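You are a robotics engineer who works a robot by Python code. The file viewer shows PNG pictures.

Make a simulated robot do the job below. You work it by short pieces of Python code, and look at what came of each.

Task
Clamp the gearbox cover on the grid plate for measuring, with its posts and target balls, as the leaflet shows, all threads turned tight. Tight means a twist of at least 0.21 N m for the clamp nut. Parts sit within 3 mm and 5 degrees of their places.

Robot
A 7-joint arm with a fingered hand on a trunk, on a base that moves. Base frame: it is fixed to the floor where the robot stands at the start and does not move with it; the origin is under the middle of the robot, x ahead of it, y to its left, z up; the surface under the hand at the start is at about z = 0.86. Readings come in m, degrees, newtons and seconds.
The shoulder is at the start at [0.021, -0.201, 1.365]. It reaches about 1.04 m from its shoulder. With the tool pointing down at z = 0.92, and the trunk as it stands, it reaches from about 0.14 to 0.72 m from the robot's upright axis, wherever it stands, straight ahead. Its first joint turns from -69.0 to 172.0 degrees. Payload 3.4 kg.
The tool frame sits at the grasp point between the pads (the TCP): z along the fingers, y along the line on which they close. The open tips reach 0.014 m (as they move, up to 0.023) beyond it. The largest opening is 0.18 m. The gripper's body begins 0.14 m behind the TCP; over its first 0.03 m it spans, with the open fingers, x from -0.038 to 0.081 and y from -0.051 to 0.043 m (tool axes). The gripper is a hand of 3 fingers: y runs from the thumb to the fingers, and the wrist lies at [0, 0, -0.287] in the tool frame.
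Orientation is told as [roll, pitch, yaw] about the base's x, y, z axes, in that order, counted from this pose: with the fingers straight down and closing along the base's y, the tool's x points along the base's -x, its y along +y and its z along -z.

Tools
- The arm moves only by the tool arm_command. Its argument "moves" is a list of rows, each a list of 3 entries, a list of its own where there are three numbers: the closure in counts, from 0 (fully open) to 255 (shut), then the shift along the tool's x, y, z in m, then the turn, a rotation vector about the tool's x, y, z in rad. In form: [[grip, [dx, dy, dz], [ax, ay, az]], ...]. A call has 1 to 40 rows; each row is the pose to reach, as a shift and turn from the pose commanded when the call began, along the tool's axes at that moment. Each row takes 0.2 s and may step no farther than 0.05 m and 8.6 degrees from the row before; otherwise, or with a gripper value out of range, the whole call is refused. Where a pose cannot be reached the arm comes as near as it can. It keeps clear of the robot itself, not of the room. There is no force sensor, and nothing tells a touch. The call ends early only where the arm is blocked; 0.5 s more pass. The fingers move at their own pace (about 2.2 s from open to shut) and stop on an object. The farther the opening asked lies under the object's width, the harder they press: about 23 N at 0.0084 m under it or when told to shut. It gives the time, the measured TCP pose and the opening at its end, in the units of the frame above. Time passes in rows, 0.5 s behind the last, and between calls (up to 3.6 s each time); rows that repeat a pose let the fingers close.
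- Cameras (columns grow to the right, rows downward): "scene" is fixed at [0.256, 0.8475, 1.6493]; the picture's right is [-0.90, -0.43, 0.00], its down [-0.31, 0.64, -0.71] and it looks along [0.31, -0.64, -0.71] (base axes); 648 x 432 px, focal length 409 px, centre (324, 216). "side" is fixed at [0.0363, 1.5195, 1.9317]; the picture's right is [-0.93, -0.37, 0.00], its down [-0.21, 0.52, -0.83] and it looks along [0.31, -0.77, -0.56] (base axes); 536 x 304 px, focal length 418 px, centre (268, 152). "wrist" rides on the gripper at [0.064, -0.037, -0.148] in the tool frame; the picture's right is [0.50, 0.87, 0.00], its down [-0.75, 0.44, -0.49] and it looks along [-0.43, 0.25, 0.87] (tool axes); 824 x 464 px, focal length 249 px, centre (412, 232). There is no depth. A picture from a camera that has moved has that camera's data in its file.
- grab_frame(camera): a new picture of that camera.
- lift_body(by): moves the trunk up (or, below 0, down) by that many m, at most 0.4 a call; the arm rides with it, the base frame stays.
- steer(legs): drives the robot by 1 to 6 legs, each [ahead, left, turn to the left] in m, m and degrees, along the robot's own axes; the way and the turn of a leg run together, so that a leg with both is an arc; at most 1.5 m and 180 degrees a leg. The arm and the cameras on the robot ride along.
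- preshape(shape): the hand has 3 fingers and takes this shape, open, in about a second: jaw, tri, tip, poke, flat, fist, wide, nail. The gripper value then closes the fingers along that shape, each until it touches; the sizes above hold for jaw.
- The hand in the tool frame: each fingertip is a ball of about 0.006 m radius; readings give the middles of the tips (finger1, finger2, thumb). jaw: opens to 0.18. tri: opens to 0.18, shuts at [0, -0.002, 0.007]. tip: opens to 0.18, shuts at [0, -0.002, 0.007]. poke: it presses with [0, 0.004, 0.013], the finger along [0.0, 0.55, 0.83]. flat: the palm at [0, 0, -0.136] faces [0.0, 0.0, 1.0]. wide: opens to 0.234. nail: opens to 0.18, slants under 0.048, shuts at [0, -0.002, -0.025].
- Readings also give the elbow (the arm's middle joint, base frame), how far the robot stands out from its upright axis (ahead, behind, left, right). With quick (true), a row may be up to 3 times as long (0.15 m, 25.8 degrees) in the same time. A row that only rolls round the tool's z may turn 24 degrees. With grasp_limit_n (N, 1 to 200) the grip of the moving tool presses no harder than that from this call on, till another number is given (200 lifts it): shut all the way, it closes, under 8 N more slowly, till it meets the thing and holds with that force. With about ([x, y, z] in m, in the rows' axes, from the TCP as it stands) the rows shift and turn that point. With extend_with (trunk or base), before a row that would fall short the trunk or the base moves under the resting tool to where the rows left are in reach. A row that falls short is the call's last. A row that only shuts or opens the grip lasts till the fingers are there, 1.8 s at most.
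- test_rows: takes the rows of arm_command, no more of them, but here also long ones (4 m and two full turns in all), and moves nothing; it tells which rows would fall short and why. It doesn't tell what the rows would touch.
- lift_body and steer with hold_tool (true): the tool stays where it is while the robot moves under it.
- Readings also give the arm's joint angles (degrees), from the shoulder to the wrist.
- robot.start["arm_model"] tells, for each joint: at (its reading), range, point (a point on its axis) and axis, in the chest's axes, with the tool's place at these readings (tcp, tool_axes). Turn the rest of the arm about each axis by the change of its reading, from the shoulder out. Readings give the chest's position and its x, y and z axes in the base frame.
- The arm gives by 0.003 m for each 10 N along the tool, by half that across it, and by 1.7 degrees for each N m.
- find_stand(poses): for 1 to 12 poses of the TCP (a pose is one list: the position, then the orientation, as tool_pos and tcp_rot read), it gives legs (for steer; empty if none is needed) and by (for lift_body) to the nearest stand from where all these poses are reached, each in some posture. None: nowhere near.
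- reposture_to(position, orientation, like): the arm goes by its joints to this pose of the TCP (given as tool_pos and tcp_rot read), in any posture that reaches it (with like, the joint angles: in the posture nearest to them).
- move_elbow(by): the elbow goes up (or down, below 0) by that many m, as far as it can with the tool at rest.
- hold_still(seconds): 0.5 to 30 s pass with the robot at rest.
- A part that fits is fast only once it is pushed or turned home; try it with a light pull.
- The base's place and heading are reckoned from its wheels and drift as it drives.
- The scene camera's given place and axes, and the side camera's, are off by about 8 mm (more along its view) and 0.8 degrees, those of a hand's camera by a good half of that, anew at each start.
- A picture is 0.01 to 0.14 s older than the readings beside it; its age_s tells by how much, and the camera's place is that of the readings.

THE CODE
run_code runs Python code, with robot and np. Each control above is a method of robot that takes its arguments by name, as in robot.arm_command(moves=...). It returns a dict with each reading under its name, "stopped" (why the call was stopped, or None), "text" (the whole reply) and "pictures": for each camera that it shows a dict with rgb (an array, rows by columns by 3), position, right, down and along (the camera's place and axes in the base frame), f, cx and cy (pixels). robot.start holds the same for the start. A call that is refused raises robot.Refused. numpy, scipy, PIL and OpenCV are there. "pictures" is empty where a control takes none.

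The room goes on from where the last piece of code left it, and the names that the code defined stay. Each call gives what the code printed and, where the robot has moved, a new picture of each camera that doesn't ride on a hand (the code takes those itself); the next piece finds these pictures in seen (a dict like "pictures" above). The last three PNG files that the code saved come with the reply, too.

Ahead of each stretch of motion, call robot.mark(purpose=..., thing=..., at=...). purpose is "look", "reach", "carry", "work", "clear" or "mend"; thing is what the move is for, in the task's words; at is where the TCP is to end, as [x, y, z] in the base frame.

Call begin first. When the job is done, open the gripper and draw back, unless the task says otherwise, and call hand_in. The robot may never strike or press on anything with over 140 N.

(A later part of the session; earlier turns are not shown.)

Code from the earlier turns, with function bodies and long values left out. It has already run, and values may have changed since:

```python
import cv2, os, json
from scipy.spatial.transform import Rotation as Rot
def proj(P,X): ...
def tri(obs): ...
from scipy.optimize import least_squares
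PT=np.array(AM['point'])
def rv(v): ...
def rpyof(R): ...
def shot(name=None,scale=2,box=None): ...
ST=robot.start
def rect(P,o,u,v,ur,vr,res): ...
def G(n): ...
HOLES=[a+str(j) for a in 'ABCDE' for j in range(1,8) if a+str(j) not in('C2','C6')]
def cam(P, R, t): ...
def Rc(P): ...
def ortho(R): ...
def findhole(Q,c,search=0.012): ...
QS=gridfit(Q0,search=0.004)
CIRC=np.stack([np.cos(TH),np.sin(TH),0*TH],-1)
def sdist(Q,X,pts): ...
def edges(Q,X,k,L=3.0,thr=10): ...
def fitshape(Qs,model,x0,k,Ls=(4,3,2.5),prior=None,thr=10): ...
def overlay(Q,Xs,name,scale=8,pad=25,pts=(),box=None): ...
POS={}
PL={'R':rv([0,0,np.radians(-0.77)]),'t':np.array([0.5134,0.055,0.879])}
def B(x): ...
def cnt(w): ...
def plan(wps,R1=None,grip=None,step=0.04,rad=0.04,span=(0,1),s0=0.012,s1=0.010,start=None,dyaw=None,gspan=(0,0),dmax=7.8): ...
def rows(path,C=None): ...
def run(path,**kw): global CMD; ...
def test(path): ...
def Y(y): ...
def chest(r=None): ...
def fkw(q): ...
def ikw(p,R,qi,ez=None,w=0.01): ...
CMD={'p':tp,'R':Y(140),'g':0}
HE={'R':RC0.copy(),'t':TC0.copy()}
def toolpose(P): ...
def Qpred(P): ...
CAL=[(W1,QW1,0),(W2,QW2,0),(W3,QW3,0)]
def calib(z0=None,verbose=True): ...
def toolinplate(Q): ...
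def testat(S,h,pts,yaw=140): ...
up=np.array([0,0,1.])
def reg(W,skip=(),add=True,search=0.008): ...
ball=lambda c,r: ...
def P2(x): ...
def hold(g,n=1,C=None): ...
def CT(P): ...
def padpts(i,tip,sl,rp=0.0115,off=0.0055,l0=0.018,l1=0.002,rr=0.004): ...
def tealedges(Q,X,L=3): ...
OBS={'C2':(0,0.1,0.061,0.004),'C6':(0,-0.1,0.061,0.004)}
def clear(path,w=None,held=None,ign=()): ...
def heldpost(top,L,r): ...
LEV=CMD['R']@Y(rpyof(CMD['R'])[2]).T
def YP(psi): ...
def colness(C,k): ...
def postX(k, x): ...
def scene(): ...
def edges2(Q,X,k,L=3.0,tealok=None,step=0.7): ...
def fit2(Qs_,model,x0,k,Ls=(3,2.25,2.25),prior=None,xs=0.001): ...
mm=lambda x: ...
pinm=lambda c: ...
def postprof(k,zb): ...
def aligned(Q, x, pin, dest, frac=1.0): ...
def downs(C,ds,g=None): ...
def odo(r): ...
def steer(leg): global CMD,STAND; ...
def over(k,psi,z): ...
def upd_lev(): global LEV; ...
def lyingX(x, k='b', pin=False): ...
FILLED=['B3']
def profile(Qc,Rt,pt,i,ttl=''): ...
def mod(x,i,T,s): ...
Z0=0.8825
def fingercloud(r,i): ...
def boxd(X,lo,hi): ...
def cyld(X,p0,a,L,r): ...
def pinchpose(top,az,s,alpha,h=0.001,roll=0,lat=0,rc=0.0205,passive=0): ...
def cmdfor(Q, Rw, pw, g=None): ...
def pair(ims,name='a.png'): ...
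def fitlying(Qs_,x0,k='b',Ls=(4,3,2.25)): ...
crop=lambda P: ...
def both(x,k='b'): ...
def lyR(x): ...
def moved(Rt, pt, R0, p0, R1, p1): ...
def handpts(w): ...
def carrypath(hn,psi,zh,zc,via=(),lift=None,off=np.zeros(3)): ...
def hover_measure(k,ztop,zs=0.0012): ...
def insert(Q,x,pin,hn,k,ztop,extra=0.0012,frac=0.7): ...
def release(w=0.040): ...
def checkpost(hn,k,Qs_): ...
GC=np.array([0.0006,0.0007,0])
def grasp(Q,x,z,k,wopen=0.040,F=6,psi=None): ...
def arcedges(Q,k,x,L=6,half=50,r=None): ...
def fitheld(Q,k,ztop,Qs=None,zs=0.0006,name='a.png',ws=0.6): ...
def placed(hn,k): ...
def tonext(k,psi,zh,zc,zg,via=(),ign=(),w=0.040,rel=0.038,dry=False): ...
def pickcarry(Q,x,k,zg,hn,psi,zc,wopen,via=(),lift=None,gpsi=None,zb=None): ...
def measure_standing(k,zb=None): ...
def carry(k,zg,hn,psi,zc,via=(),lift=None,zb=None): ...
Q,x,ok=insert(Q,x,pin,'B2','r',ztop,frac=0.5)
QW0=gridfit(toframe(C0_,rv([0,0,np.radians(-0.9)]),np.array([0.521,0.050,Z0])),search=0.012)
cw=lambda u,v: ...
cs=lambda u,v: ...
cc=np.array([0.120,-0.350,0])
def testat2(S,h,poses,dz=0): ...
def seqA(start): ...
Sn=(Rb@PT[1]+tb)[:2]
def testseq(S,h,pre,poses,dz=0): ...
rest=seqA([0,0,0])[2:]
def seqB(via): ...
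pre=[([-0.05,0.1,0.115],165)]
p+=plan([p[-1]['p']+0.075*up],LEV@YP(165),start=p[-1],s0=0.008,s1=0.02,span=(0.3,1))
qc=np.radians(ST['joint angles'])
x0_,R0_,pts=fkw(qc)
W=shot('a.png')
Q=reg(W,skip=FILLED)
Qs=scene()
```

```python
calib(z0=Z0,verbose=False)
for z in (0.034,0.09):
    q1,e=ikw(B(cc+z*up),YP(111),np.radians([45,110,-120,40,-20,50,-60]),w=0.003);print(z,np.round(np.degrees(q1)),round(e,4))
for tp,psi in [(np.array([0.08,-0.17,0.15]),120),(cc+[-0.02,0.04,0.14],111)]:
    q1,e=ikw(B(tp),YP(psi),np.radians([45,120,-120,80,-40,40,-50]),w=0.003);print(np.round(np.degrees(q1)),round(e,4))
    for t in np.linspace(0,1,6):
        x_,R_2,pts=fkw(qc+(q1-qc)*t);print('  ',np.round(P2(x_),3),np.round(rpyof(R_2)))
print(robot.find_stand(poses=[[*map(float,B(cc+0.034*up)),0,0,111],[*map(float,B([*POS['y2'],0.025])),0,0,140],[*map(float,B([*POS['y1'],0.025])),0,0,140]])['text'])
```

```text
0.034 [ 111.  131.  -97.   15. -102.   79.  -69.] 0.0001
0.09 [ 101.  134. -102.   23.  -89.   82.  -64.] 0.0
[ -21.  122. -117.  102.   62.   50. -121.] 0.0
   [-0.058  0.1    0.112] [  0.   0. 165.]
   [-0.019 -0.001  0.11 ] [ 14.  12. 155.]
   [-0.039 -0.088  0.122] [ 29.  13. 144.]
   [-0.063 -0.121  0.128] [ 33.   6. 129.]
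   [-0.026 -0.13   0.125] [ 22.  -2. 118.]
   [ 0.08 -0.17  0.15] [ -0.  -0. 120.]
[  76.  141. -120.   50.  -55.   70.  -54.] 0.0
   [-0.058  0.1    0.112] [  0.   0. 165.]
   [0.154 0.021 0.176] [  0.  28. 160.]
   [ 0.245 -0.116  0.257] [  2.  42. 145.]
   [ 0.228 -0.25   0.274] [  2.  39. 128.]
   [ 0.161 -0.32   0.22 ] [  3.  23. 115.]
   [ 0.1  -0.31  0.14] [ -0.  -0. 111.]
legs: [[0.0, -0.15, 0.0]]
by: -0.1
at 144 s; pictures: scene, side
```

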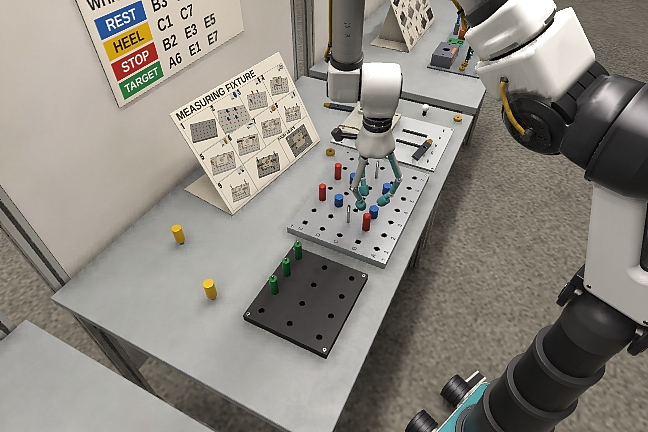

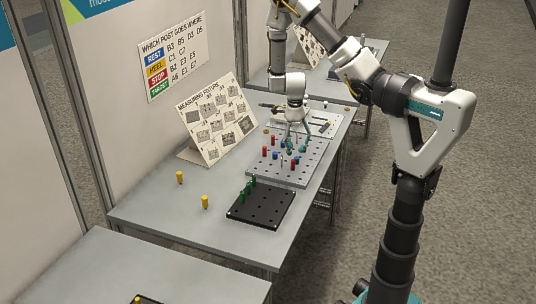

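```python
S=(0.23,0.22);print(testseq(S,66.8,[],[([0,0.06,0.11],165),([0.04,-0.15,0.12],130)]+seqB([])[:6]))
d=rv([0,0,-np.radians(66.8)])@np.array([S[0]-Sn[0],S[1]-Sn[1],0]);print(d)
robot.mark(purpose='reach',thing='gearbox cover',at=[float(a) for a in B(cc+0.034*up)])
steer([float(d[0]),float(d[1]),0])
W=shot();Q=reg(W,skip=FILLED,search=0.015);calib(z0=Z0)
def upd_lev():
    global LEV
    W_,Q_,_=CAL[-1];Rt,_=toolinplate(Q_);LEV=CMD['R']@(PL['R']@Rt).T
upd_lev()
q=plan([B([0.07,-0.2,0.125]),B(cc+0.115*up),B(cc+0.085*up)],LEV@YP(111),cnt(0.078),step=0.045,s1=0.008,span=(0.05,0.85),gspan=(0.3,0.6))
t=test(q+downs(q[-1],[0.05]));print(t.split('\n')[0]);cl=clear(q,0.078);assert t.startswith('every') and cl>0.01
run(q)
W=shot('a.png');Q=reg(W,skip=FILLED)
```

```text
ok
[-0.0189 -0.0605  0.    ]
t 145.7 pos [0.5213, 0.1179, 0.9894] rot [0.2, -0.2, 164.6] w 0.0355 q [-20.4, 141.6, -73.2, 131.7, -123.0, -11.5, 39.1] stopped None
[0.0389, 0.2804, 66.9] [0.0468, 0.2807, 1.364]
holes 18 rms 0.105 rad 0.00677
tool in plate mm [ -1.4   59.21 107.21] cmd [ -1.53  57.86 109.28] rpy [  0.1   -0.22 164.96]
HE deg [ 0.3856 -0.3476  0.024 ] mm [-4.5493  0.3892 -5.2133] plate [ 0.0414  0.0084 -0.3363] [0.5221 0.0593 0.8825]
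[[-0.25 -0.07 -0.8  -0.03  0.11  0.04]
 [ 0.24  0.33 -0.42  0.1   0.13 -0.04]
 [ 0.05 -0.17 -0.07 -0.    0.15 -0.01]
 [ 0.2  -0.23 -0.14 -0.03  0.06  0.02]
 [ 0.4  -0.25  0.41  0.1  -0.04 -0.01]
 [ 0.    0.   -0.21  0.04 -0.06 -0.  ]]
every row is in reach
clearance mm {'C2': 31, 'C6': 40, 'E5': 52, 'B2': 59}
t 149.6 pos [0.6372, -0.2919, 0.9654] rot [0.0, -0.1, 110.6] w 0.0786 q [-15.1, 92.9, -139.1, 56.2, -107.0, -70.5, 84.3] stopped None
  rows 13 read-cmd mm [-2.8 -0.4 -1.8] deg [ 0.12  0.5  -0.29]
holes 10 rms 0.076 rad 0.00657
tool in plate mm [ 117.25 -349.65   82.12] cmd [ 120. -350.   85.] rpy [  0.19  -0.05 111.01]
at 150 s; pictures: scene, side, a.png
```

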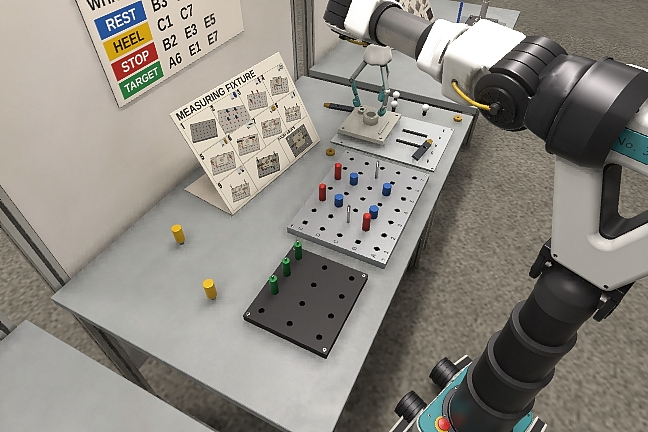

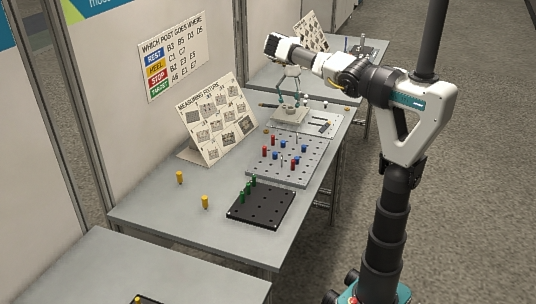

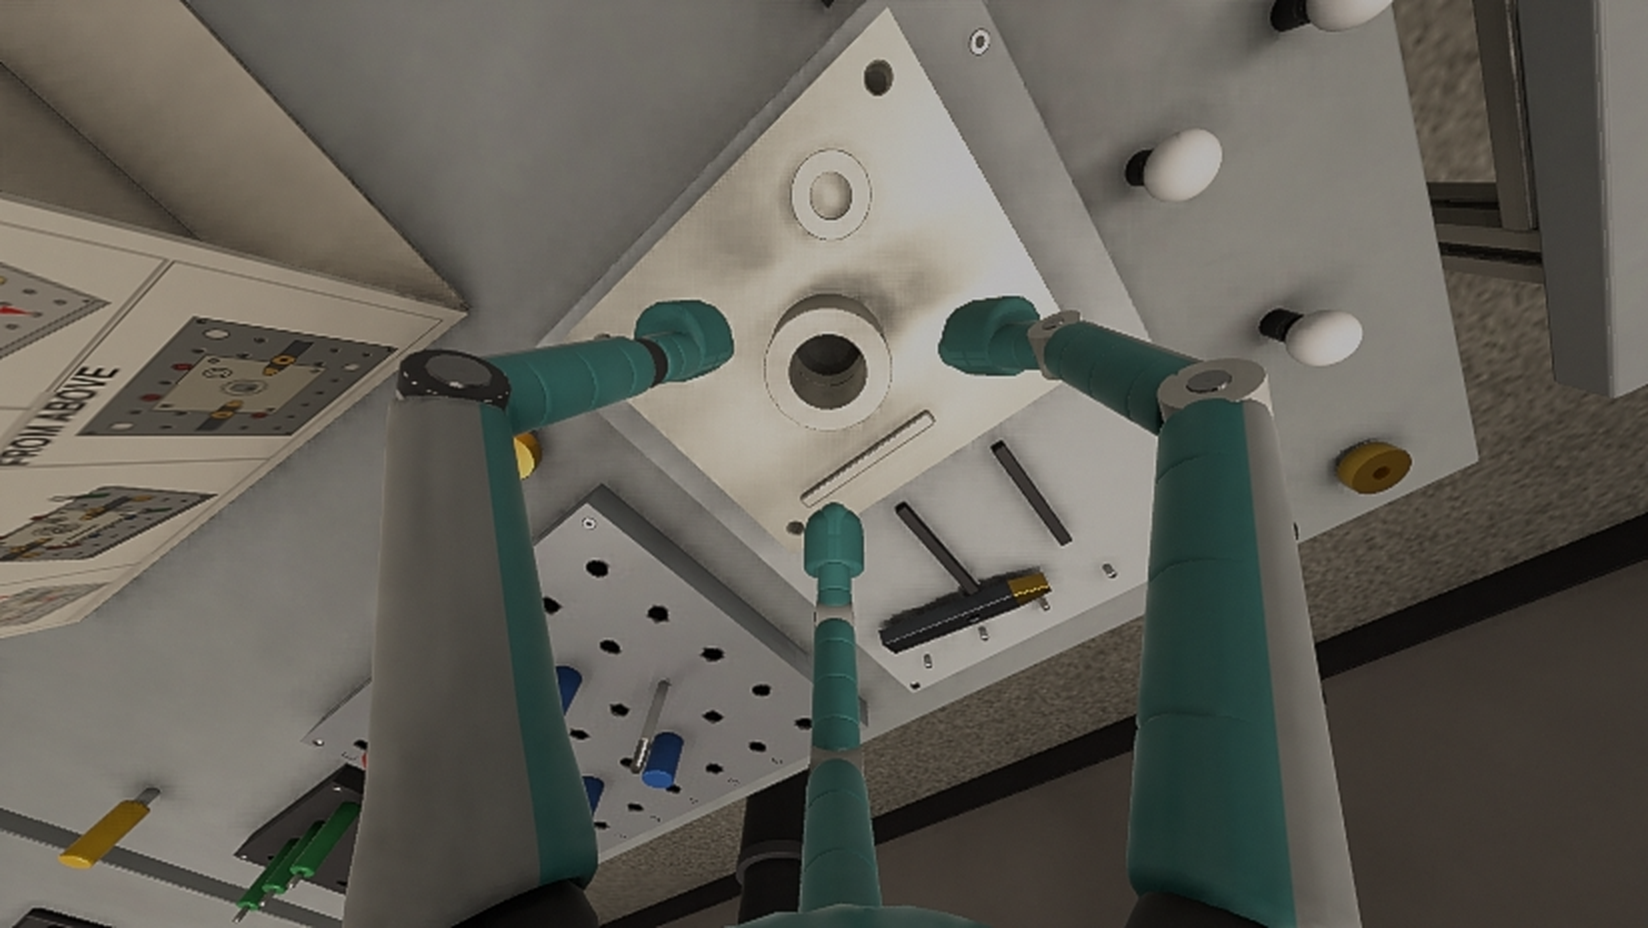

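```python
QCov=Q
def topview(Q,c,half,z,res,grid=0.01,gain=1.3,pts=(),circs=(),polys=()):
    # picture: up = +x, left = +y
    o=np.array([c[0],c[1],z]);im=np.clip(rect(Q,o,np.array([0,-1.,0]),np.array([1.,0,0]),(-half[1],half[1]),(-half[0],half[0]),res)*gain,0,255).astype(np.uint8).copy()
    px=lambda p:((c[1]-p[1]+half[1])/res,(half[0]-(p[0]-c[0]))/res)
    for p in pts: cv2.drawMarker(im,tuple(int(round(a)) for a in px(p)),(0,255,255),cv2.MARKER_CROSS,11,1)
    for p,r_ in circs: cv2.circle(im,tuple(int(round(a*16)) for a in px(p)),int(r_/res*16),(255,0,255),1,cv2.LINE_AA,4)
    for pl in polys: cv2.polylines(im,[np.array([[round(a*16) for a in px(p)] for p in pl],np.int32)],True,(255,0,255),1,cv2.LINE_AA,4)
    return im
for k,a,b in [('FR',(878/2,77/2),cw(437,1172)),('NL',(795/2,528/2),cw(974,1102)),('small',(831/2,195/2),cw(540,1203)),('cFR',(889/2,8/2),cw(390,1183)),('ball3',(1182/2,165/2),cw(365,893)),('ball1',(1324/2,337/2),cw(440,593)),('nut1',(1381/2,472/2),cw(593,177))]:
    X,e=tri([(Q,*a),(QW0,*b)]);print(k,np.round(X*1000,1),e)
print('boss',tri([(Q,827.5/2,371/2),(QS,*cs(728,271))]))
rectp=lambda c,hx,hy,th=0:[np.array([*c[:2],0])+rv([0,0,th])@[a*hx,b*hy,0] for a,b in[(1,1),(1,-1),(-1,-1),(-1,1)]]
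pair([topview(Q,cc,(0.095,0.105),0.0137,0.0002,polys=[rectp(cc,0.0795,0.0895)],circs=[(p,0.005) for p in rectp(cc,0.066,0.076)]),topview(Q,cc,(0.04,0.04),0.043,0.00012,circs=[(cc,0.026),(cc,0.016)])])
```

```text
FR [ 186.9 -426.    12.6] [array([ 0.1, -0.3]), array([ 0.1, -0. ])]
NL [  54.3 -273.3   13.1] [array([ 0.1, -0.2]), array([0.1, 0.1])]
small [ 168.9 -390.2   25.3] [array([ 0.2, -0.4]), array([0.2, 0. ])]
cFR [ 199.4 -439.5   14.4] [array([ 0.1, -0.4]), array([ 0.1, -0. ])]
ball3 [  89.7 -502.9    6.6] [array([-0.2,  0.3]), array([-0.1,  0. ])]
ball1 [ -18.  -528.7    7.3] [array([-0.3,  0.3]), array([-0.2,  0. ])]
nut1 [-134.7 -544.5   -8.6] [array([-0.2,  0.2]), array([-0.2, -0. ])]
boss (array([ 0.1211, -0.3502,  0.0426]), [array([0.3, 0.2]), array([-0.1,  0. ])])
at 150 s; pictures: a.png
```

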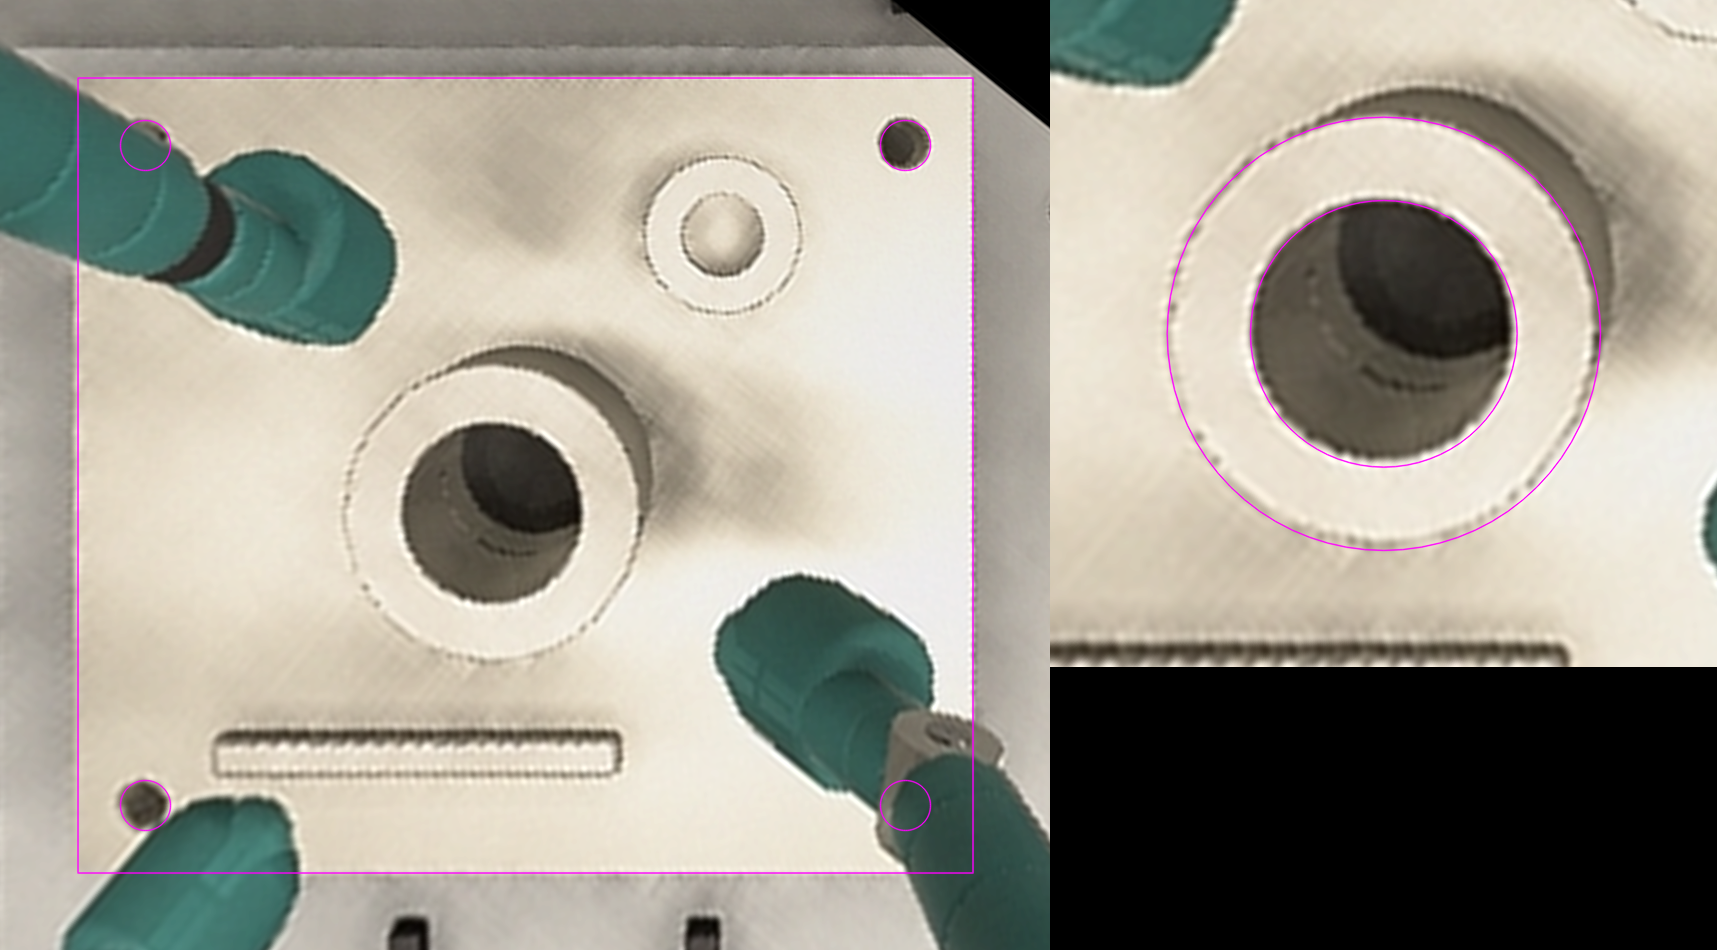

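```python
cc=np.array([0.1203,-0.3497,0])
Rt,pt=toolinplate(Q);Rw=Y(111)
A=cmdfor(Q,Rw,cc+0.0345*up-Rw@GC)
p=plan([A['p']],A['R'],cnt(0.070),step=0.016,s0=0.014,s1=0.004,span=(0,0.5));p+=hold(cnt(0.070),1,p[-1])+hold(255,1,p[-1])
r=run(p,grasp_limit_n=25);print(r['fingertips'])
# cover model: circles in its own frame (origin: centre of top face)
CIR={'bore':((0,0,0.0298),0.0156),'FR':((0.066,-0.076,0),0.0049),'NL':((-0.066,0.076,0),0.0049),'FL':((0.066,0.076,0),0.0049),'NR':((-0.066,-0.076,0),0.0049),'sm':((0.0487,-0.0403,0.012),0.0077)}
def covR(x): return rv(x[3:6])
def covdraw(Q,x,name='a.png',scale=2,box=(200,0,640,330)):
    R=covR(x);Xs=[x[:3]+(CIRC*r_+c)@R.T for c,r_ in CIR.values()]+[x[:3]+np.array(rectp([0,0],0.08,0.09))@R.T,x[:3]+(CIRC*0.0256+[0,0,0.0298])@R.T]
    return overlay(Q,Xs,name,scale,box=box)
Wa=shot();Qa=reg(Wa,skip=FILLED,add=False) or Qpred(Wa)
robot.mark(purpose='carry',thing='gearbox cover',at=[float(a) for a in B([0.0095,0,0.065])])
r=run(downs(CMD,[-0.003,-0.007,-0.012,-0.016]));print(r['fingertips'])
W=shot();Q=reg(W,skip=FILLED,add=False) or Qpred(W)
pair([covdraw(Qa,np.r_[cc+0.0137*up,0,0,0],None),covdraw(Q,np.r_[cc+(0.0137+toolinplate(Q)[1][2]-toolinplate(Qa)[1][2])*up,0,0,0],None)])
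```

```text
t 152.6 pos [0.6408, -0.2886, 0.9162] rot [-0.3, -0.2, 110.7] w 0.046 q [-23.8, 88.5, -128.6, 52.7, -105.7, -67.6, 85.6] stopped None
  rows 7 read-cmd mm [-2.7  2.1 -3.4] deg [ 0.3   0.45 -0.18]
[[0.0249, 0.0153, 0.007], [-0.0227, 0.0141, 0.007], [-0.0012, -0.0284, 0.0062]]
holes 7 rms 0.082 rad 0.00657
tool in plate mm [ 120.19 -347.57   34.42] cmd [ 123.49 -349.24   37.38] rpy [ -0.18  -0.25 111.09]
t 154.5 pos [0.6412, -0.2901, 0.9335] rot [-0.5, -0.3, 110.6] w 0.0456 q [-24.5, 90.3, -128.8, 54.4, -105.6, -68.7, 84.8] stopped None
  rows 4 read-cmd mm [-2.3  0.6 -2.1] deg [ 0.46  0.3  -0.28]
[[0.0251, 0.0163, 0.007], [-0.0227, 0.0141, 0.007], [-0.0012, -0.0284, 0.0062]]
holes 9 rms 0.072 rad 0.00651
tool in plate mm [ 120.91 -348.83   50.59] cmd [ 123.49 -349.24   53.38] rpy [ -0.13  -0.27 111.02]
at 155 s; pictures: scene, side, a.png
```

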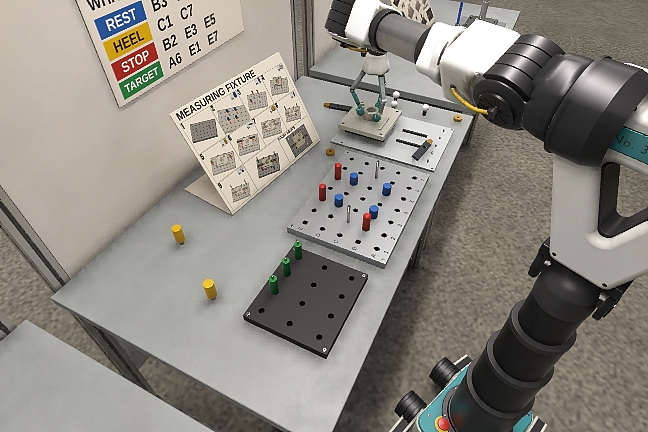

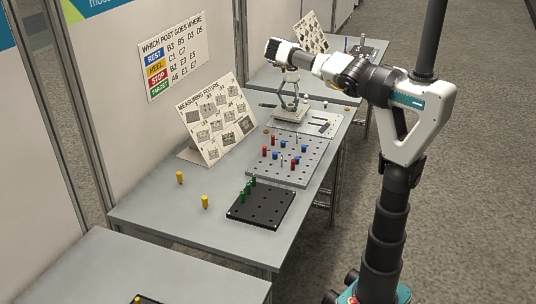

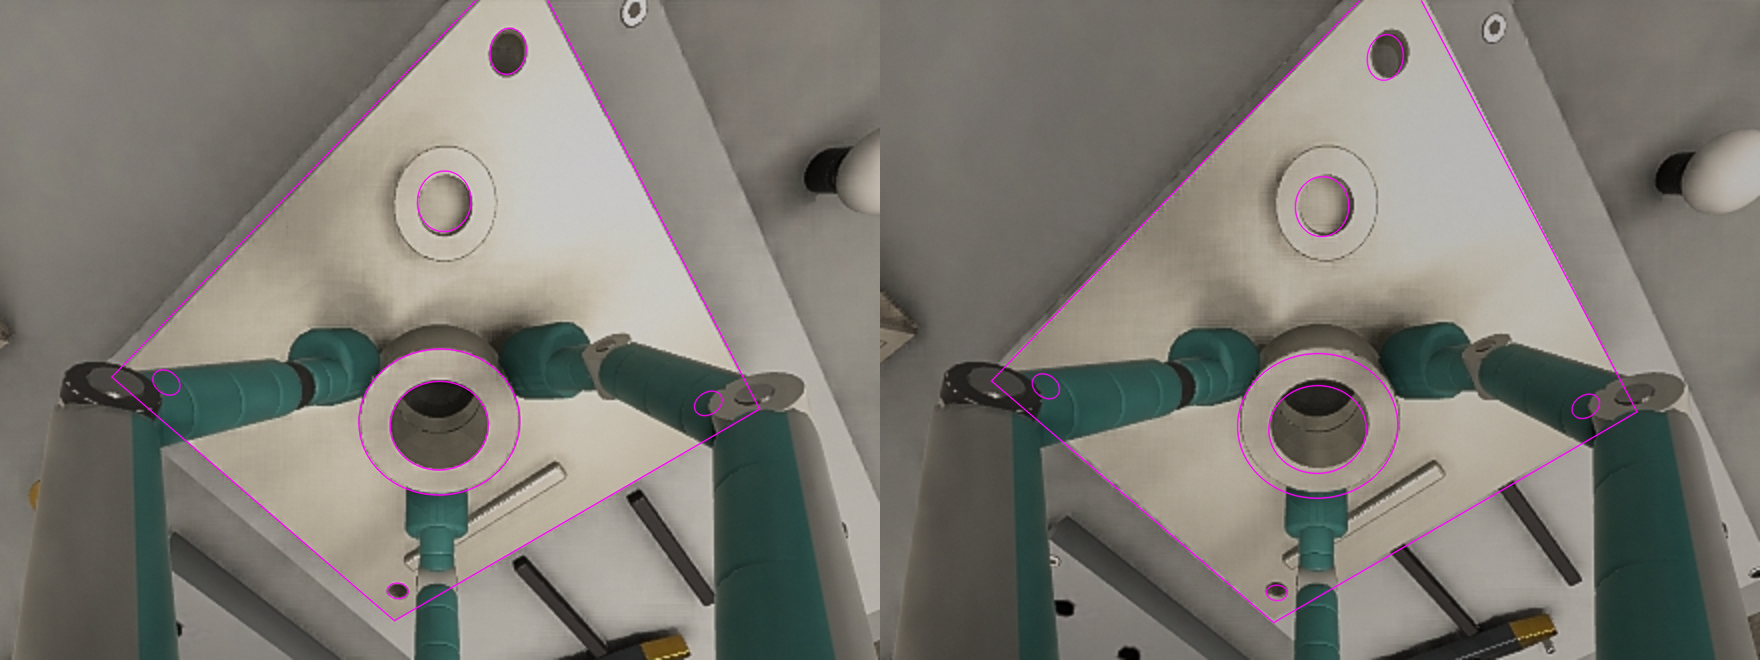

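```python
Ra,pa=toolinplate(Qa);COVt=(Ra.T,Ra.T@(cc+0.0137*up-pa));print(COVt[1])
def toolforcover(c,R=np.eye(3)):
    Rw=R@COVt[0].T;return Rw,np.array(c)-Rw@COVt[1]
A=cmdfor(Q,*toolforcover([0.008,-0.002,0.081]))
p=plan([CMD['p']+0.064*up,A['p']+0.014*up,A['p']],A['R'],step=0.035,s0=0.008,s1=0.006,rad=0.025)
t=test(p+downs(A,[0.04]));print(t.split('\n')[0]);assert t.startswith('every')
r=run(p);print(r['fingertips'])
W=shot();Q=reg(W,skip=FILLED,add=False)
Rt,pt=toolinplate(Q);xc=np.r_[pt+Rt@COVt[1],Rot.from_matrix(Rt@COVt[0]).as_rotvec()];print(xc[:3]*1000,np.degrees(xc[3:]),Q['N'])
Qs=scene();pair([covdraw(Q,xc,None,2,(100,0,824,400)),covdraw(Qs,xc,None,5,(305,130,415,240))])
```

```text
[0.0021 0.0007 0.0207]
every row is in reach
t 158.8 pos [0.5309, 0.0589, 0.9862] rot [-0.4, -0.3, 110.6] w 0.0456 q [-36.0, 137.9, -82.6, 124.8, -104.3, -32.5, 69.8] stopped None
  rows 15 read-cmd mm [-1.7  0.  -0.8] deg [ 0.43  0.45 -0.35]
[[0.0246, 0.0158, 0.0066], [-0.0219, 0.0141, 0.0073], [-0.0012, -0.0284, 0.0062]]
few holes ['A7', 'B7', 'C7']
Traceback (most recent call last):
  File "code81", line 10, in <module>
    Rt,pt=toolinplate(Q);xc=np.r_[pt+Rt@COVt[1],Rot.from_matrix(Rt@COVt[0]).as_rotvec()];print(xc[:3]*1000,np.degrees(xc[3:]),Q['N'])
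          ~~~~~~~~~~~^^^
  File "code16", line 32, in toolinplate
    R=Rc(Q)@HE['R'].T;return R,np.array(Q['position'])-R@HE['t']
      ~~^^^
  File "code9", line 8, in Rc
    def Rc(P): return np.array([P['right'],P['down'],P['along']]).T
                                ~^^^^^^^^^
TypeError: 'NoneType' object is not subscriptable
at 159 s; pictures: scene, side
```

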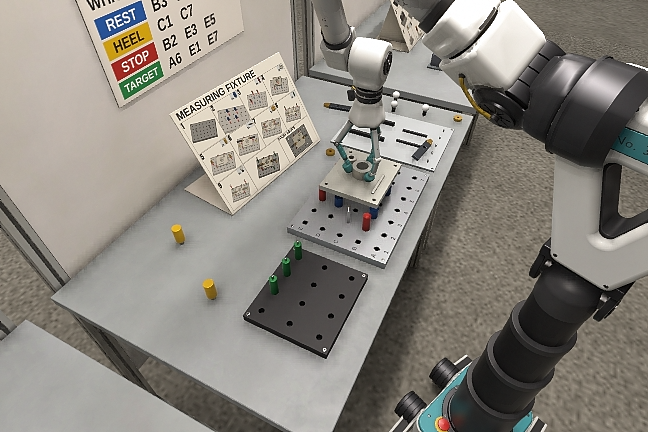

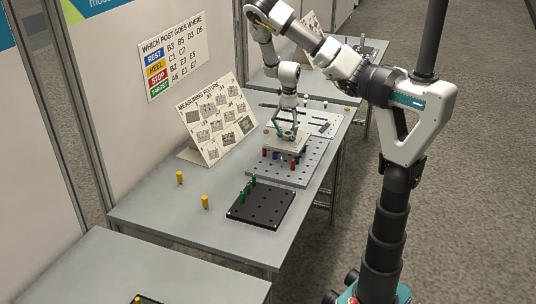

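```python
def gridfit2(Q0,skip=(),search=0.005,sp=0.0010,sr=0.0022):
    Q=Q0;R0=ortho(Rc(Q0));t0=np.array(Q0['position']);arm=R0@(-HE['R'].T@HE['t'])
    mk=lambda x:cam(Q0,rv(x[:3]*sr)@R0,t0+arm+x[3:]*sp-rv(x[:3]*sr)@arm)
    N=[]
    for s_ in (search,0.002):
        N=[];uv=[]
        for n in HOLES:
            if n in skip: continue
            p=proj(Q,G(n))
            if (G(n)-Q['position'])@Q['along']<0.05 or not(4<p[0]<820 and 4<p[1]<460): continue
            h=findhole(Q,G(n),s_)
            if h is not None: N.append(n);uv.append(proj(Q,h[0]))
        if not N: print('no holes');Q=dict(Q0);Q['N']=[];return Q
        X=np.array([G(n) for n in N]);uv=np.array(uv)
        s=least_squares(lambda x:np.r_[(proj(mk(x),X)-uv).ravel()/0.15,x],np.zeros(6),loss='soft_l1',f_scale=2);Q=mk(s.x)
    Q['N']=N;print('holes',N,'rms',round(float(np.sqrt(((proj(Q,X)-uv)**2).mean())),2),'shift mm',np.round(s.x[3:]*sp*1000,1));return Q
def reg2(W,search=0.005):
    Q=gridfit2(Qpred(W),FILLED,search);R,p=toolinplate(Q)
    print('tool in plate mm',np.round(p*1000,2),'cmd',np.round(P2(CMD['p'])*1000,2),'rpy',np.round(rpyof(R),2));return Q
FILLED+=['B4','C3','C4','C5','D4']
Q=reg2(W)
def covpose(Q):
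    Rt,pt=toolinplate(Q);xc=np.r_[pt+Rt@COVt[1],Rot.from_matrix(Rt@COVt[0]).as_rotvec()];print('cover',np.round(xc[:3]*1000,1),np.round(np.degrees(xc[3:]),2));return xc
xc=covpose(Q)
Qs=scene();pair([covdraw(Q,xc,None,2,(150,0,750,400)),covdraw(Qs,xc,None,6,(305,130,415,240))])
```

```text
holes ['A7', 'B7', 'C7'] rms 0.12 shift mm [-0.3 -0.1 -0.2]
tool in plate mm [  9.23  -0.03 104.06] cmd [ 10.47  -0.28 104.5 ] rpy [ -0.27  -0.28 111.09]
cover [ 9.4 -2.1 83.3] [ 0.06 -0.08 -0.  ]
at 159 s; pictures: a.png
```

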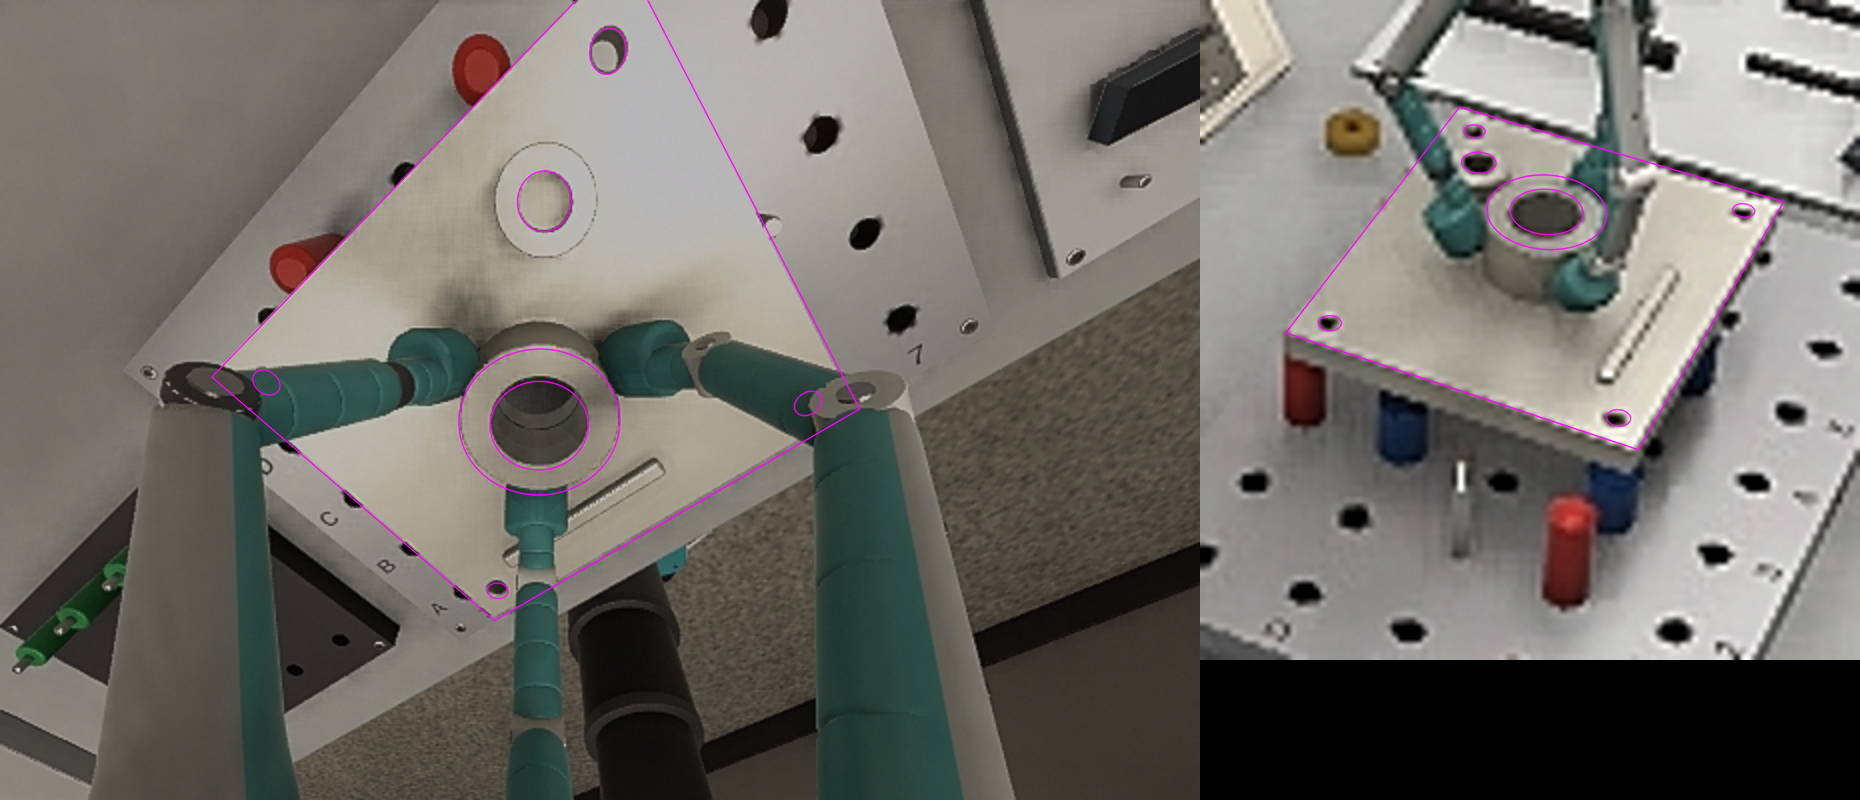

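```python
wp=[(0.008,-0.002,0.076),(0.008,-0.002,0.068),(0.008,-0.002,0.060),(0.008,-0.002,0.053),(0.0083,-0.0017,0.049),(0.0097,-0.0004,0.0468),(0.0098,-0.0003,0.045),(0.0098,-0.0003,0.0438)]
p=[cmdfor(Q,*toolforcover(c)) for c in wp]
r=run(p);print(r['fingertips'])
W=shot();Q=reg2(W);xc=covpose(Q)
Qs=scene();xt=np.array([0.010,0,0.044,0,0,0]);pair([covdraw(Q,xt,None,2,(150,0,750,400)),covdraw(Qs,xt,None,6,(305,140,415,250))])
```

```text
t 160.8 pos [0.531, 0.0606, 0.9477] rot [-0.3, 0.2, 110.7] w 0.046 q [-34.5, 132.0, -79.8, 122.8, -98.9, -27.1, 64.2] stopped None
  rows 8 read-cmd mm [-2.  -0.2  0.3] deg [-0.02  0.29 -0.26]
[[0.0248, 0.0144, 0.0071], [-0.0215, 0.0134, 0.006], [-0.0007, -0.0282, 0.0071]]
holes ['A7', 'B1', 'B7', 'C1', 'C7'] rms 0.13 shift mm [ 0.8  1.2 -0.4]
tool in plate mm [ 9.36  1.85 65.19] cmd [10.92  1.59 64.96] rpy [ -0.12   0.14 111.02]
cover [ 9.5 -0.4 44.5] [-0.39 -0.08 -0.07]
at 161 s; pictures: scene, side, a.png
```

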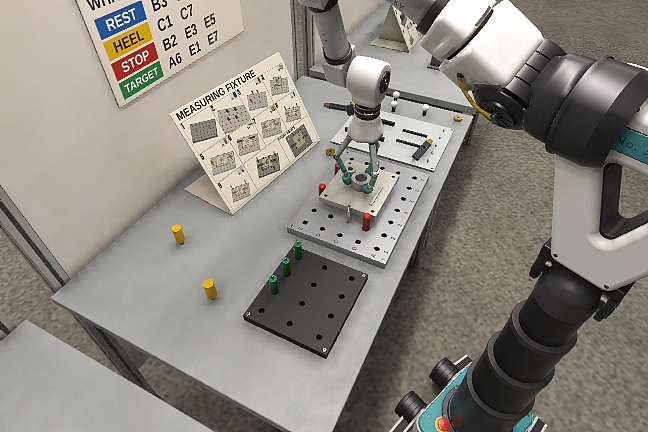

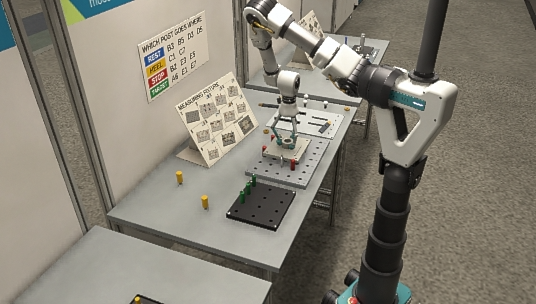

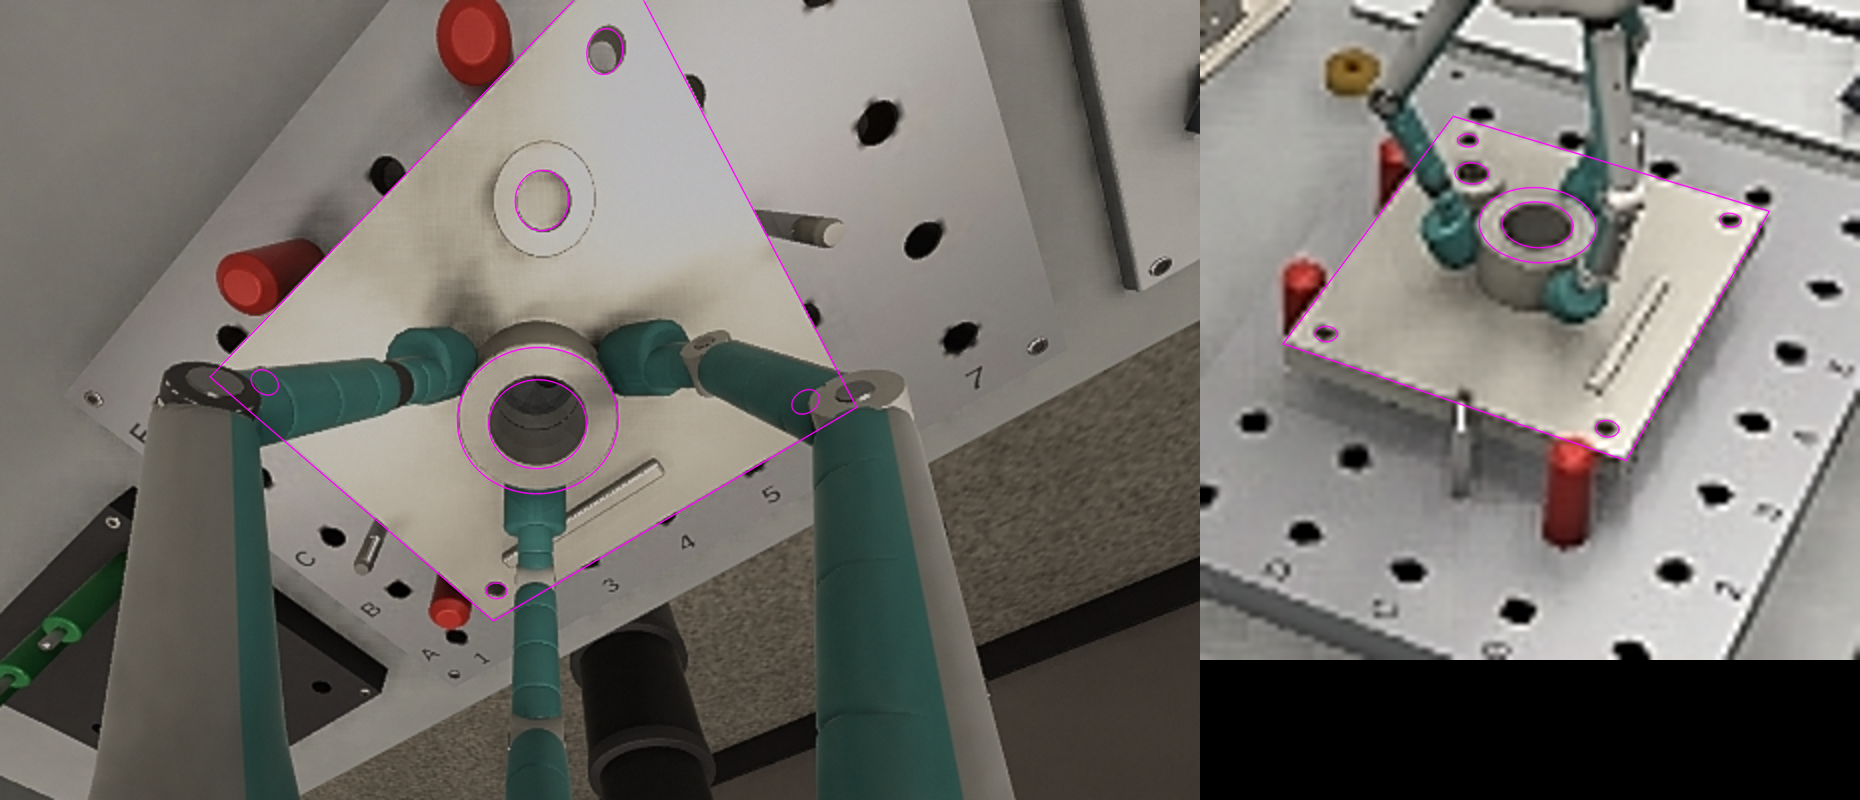

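```python
robot.mark(purpose='clear',thing='gearbox cover',at=[float(a) for a in CMD['p']+0.08*up])
p=downs(CMD,[0],cnt(0.068))+downs(CMD,[0],cnt(0.068));p+=plan([p[-1]['p']+0.075*up],None,start=p[-1],s0=0.008,s1=0.02)
run(p)
OBS['boss']=(0.01,0,0.074,0.026);OBS['small']=(0.0587,-0.0403,0.056,0.015)
for hn in('B3','B5','D3','D5'): OBS.pop(hn)
W=shot();Q=reg2(W);covdraw(Q,xt,'a.png',2,(200,0,650,330))
qc=np.radians(ST['joint angles'])
tp=over('y1',140,0.125)
print(test(plan([B([0.0,0.2,0.125]),tp],YP(140))+[{'p':over('y1',140,0.024),'R':YP(140),'g':0}]).split('\n')[0])
q1,e=ikw(tp,YP(140),np.radians([-45,125,0,85,-55,42,0]),w=0.003);print(np.round(np.degrees(q1)),round(e,4))
for t in np.linspace(0,1,7):
    x_,R_2,pts=fkw(qc+(q1-qc)*t);print('  ',np.round(P2(x_),3),np.round(rpyof(R_2)))
```

```text
t 164.4 pos [0.5301, 0.0615, 1.0221] rot [-0.3, 0.2, 110.7] w 0.0674 q [-37.1, 143.4, -84.6, 126.4, -108.7, -36.1, 74.7] stopped None
  rows 6 read-cmd mm [-2.9  0.7 -0.3] deg [-0.02  0.29 -0.26]
holes ['A1', 'A7', 'B1', 'B7', 'C1', 'C7', 'D7'] rms 0.1 shift mm [ 0.8  0.3 -0.8]
tool in plate mm [  9.52   2.52 139.1 ] cmd [ 10.91   1.64 139.96] rpy [ -0.21   0.27 110.99]
would fall short: row 4, 5, 6, 7, 8, 9, 10, 11, 12, 13, 14, 15, 16 (row 4: joint 2, 5 at its end (1 is at the shoulder); short by 0.039 m and 2.0 degrees; another posture of the arm reaches the last pose; with extend_with the robot looks for a place from which the rows are in reach)
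[-38. 115.   3.  84. -62.  57.  13.] 0.0
   [0.003 0.005 0.143] [ -1.   0. 111.]
   [0.078 0.043 0.082] [ -3.   6. 123.]
   [0.14  0.111 0.039] [ -5.  11. 131.]
   [0.182 0.195 0.019] [ -6.  14. 135.]
   [0.201 0.283 0.026] [ -5.  14. 137.]
   [0.2   0.365 0.061] [ -3.   9. 138.]
   [0.184 0.435 0.125] [ -0.  -0. 140.]
at 164 s; pictures: scene, side, a.png
```

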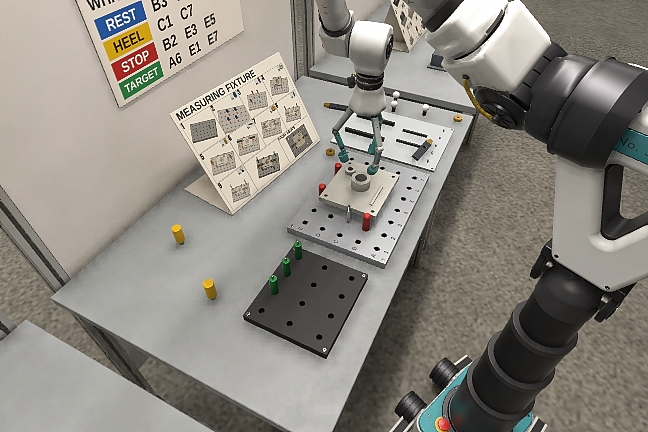

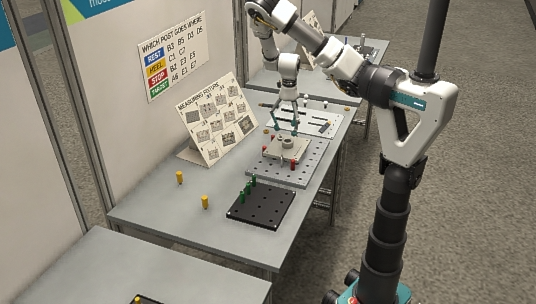

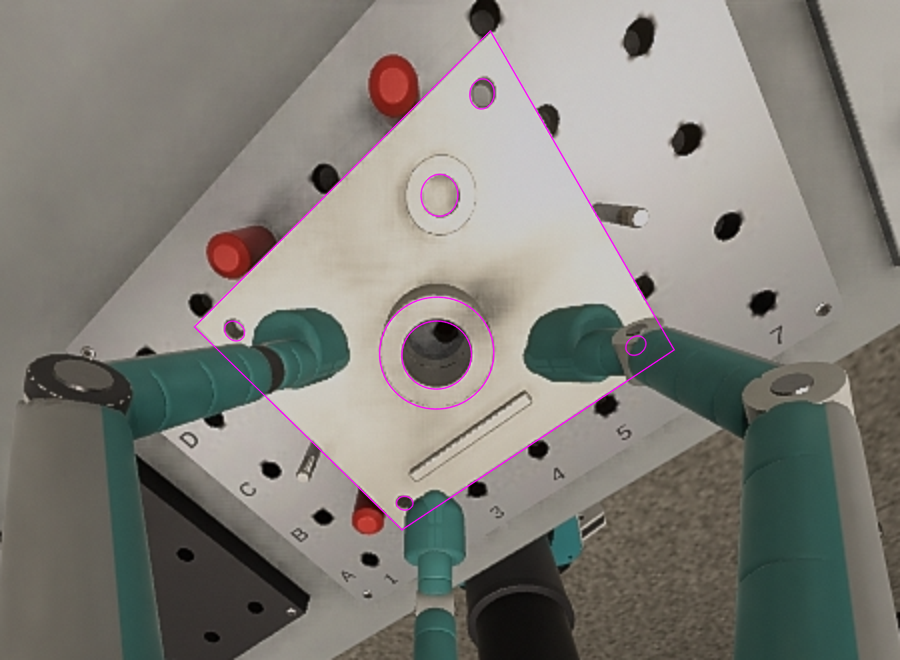

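```python
def P_(p,psi,g=100): return {'p':B(p),'R':YP(psi),'g':g}
for via in ([[-0.05,0.14,0.11],[-0.04,0.33,0.10]],[[-0.06,0.2,0.10],[-0.03,0.38,0.10]],[[-0.07,0.12,0.11],[-0.06,0.28,0.10],[0.05,0.42,0.1]],[[-0.08,0.15,0.10],[-0.06,0.38,0.10]]):
  for k,hn,k2 in (('y1','C1','y2'),('y2','C1','y1')):
    q=plan([B(v) for v in via]+[over(k,140,0.10),over(k,140,0.07)],LEV@YP(140),step=0.045,rad=0.07)
    rest=[P_([*POS[k],0.022],140),P_([*POS[k],0.12],140),P_(G(hn)+0.12*up,150),P_(G(hn)+0.03*up,150),P_(G(hn)+0.10*up,150),P_([0.1,0.3,0.1],140),P_([*POS[k2],0.1],140),P_([*POS[k2],0.022],140),P_([*POS[k2],0.12],140),P_(G('C7')+0.13*up,120),P_(G('C7')+0.03*up,120)]
    print(via,k,len(q),test(q+rest).split('\n')[0][:130])
```

```text
[[-0.05, 0.14, 0.11], [-0.04, 0.33, 0.1]] y1 16 every row is in reach
[[-0.05, 0.14, 0.11], [-0.04, 0.33, 0.1]] y2 19 would fall short: row 20 (row 20: joint 1 at its end (1 is at the shoulder); short by 0.013 m and 0.0 degrees; another posture of 
[[-0.06, 0.2, 0.1], [-0.03, 0.38, 0.1]] y1 16 every row is in reach
[[-0.06, 0.2, 0.1], [-0.03, 0.38, 0.1]] y2 20 would fall short: row 21 (row 21: joint 1 at its end (1 is at the shoulder); short by 0.013 m and 0.0 degrees; another posture of 
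[[-0.07, 0.12, 0.11], [-0.06, 0.28, 0.1], [0.05, 0.42, 0.1]] y1 16 every row is in reach
[[-0.07, 0.12, 0.11], [-0.06, 0.28, 0.1], [0.05, 0.42, 0.1]] y2 20 would fall short: row 21 (row 21: joint 1 at its end (1 is at the shoulder); short by 0.013 m and 0.0 degrees; another posture of 
[[-0.08, 0.15, 0.1], [-0.06, 0.38, 0.1]] y1 17 every row is in reach
[[-0.08, 0.15, 0.1], [-0.06, 0.38, 0.1]] y2 21 would fall short: row 22 (row 22: joint 1 at its end (1 is at the shoulder); short by 0.012 m and 0.0 degrees; another posture of
at 164 s; pictures: scene, side
```

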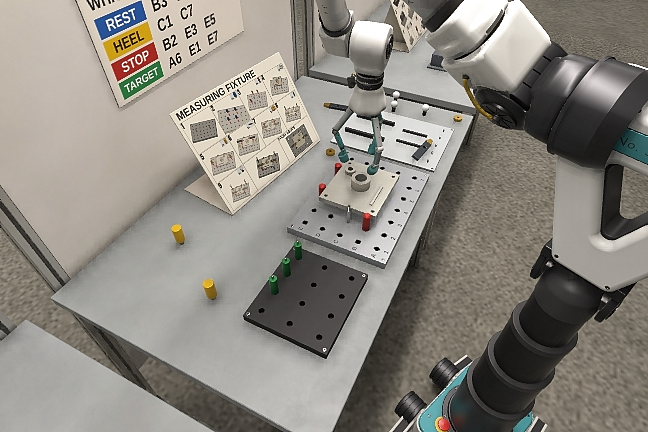

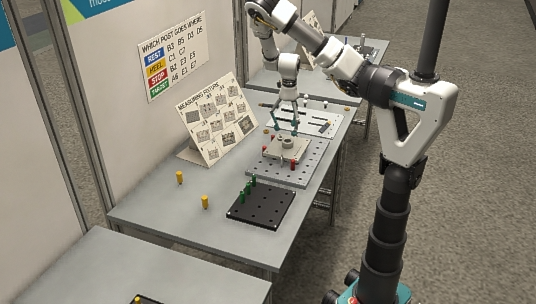

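```python
robot.mark(purpose='reach',thing='heel post',at=[float(a) for a in over('y1',150,0.022)])
q=plan([B([-0.05,0.14,0.118]),B([-0.04,0.33,0.108]),over('y1',150,0.105),over('y1',150,0.072)],LEV@YP(150),cnt(0.042),step=0.042,rad=0.07,s1=0.008,gspan=(0.1,0.3))
cl=clear(q,0.068);t=test(q+downs(q[-1],[0.05]));assert t.startswith('every') and cl>0.012,t
run(q)
Q,x=measure_standing('y1')
r=grasp(Q,x,0.022,'y1',wopen=0.038);assert 0.018<r['grip_width']<0.026
OBS.pop('y1')
Q,x,pin,ztop=carry('y',0.022,'C1',165,0.10,via=[[0.15,0.22,0.10]],lift=0.085)
```

```text
clearance mm {'y1': 29, 'g2': 31, 'g3': 34, 'boss': 39}
Traceback (most recent call last):
  File "code86", line 4, in <module>
    cl=clear(q,0.068);t=test(q+downs(q[-1],[0.05]));assert t.startswith('every') and cl>0.012,t
                                                           ^^^^^^^^^^^^^^^^^^^^^^^^^^^^^^^^^^
AssertionError: would fall short: row 5, 6 (row 5: joint 2 at its end (1 is at the shoulder); short by 0.016 m and 1.0 degrees; another posture of the arm reaches the last pose; with extend_with the robot looks for a place from which the rows are in reach)
fingertips at the last pose, as now bent (base frame): [[0.729, 0.458, 0.896], [0.67, 0.493, 0.896], [0.729, 0.528, 0.895]]
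at 164 s; pictures: scene, side
```

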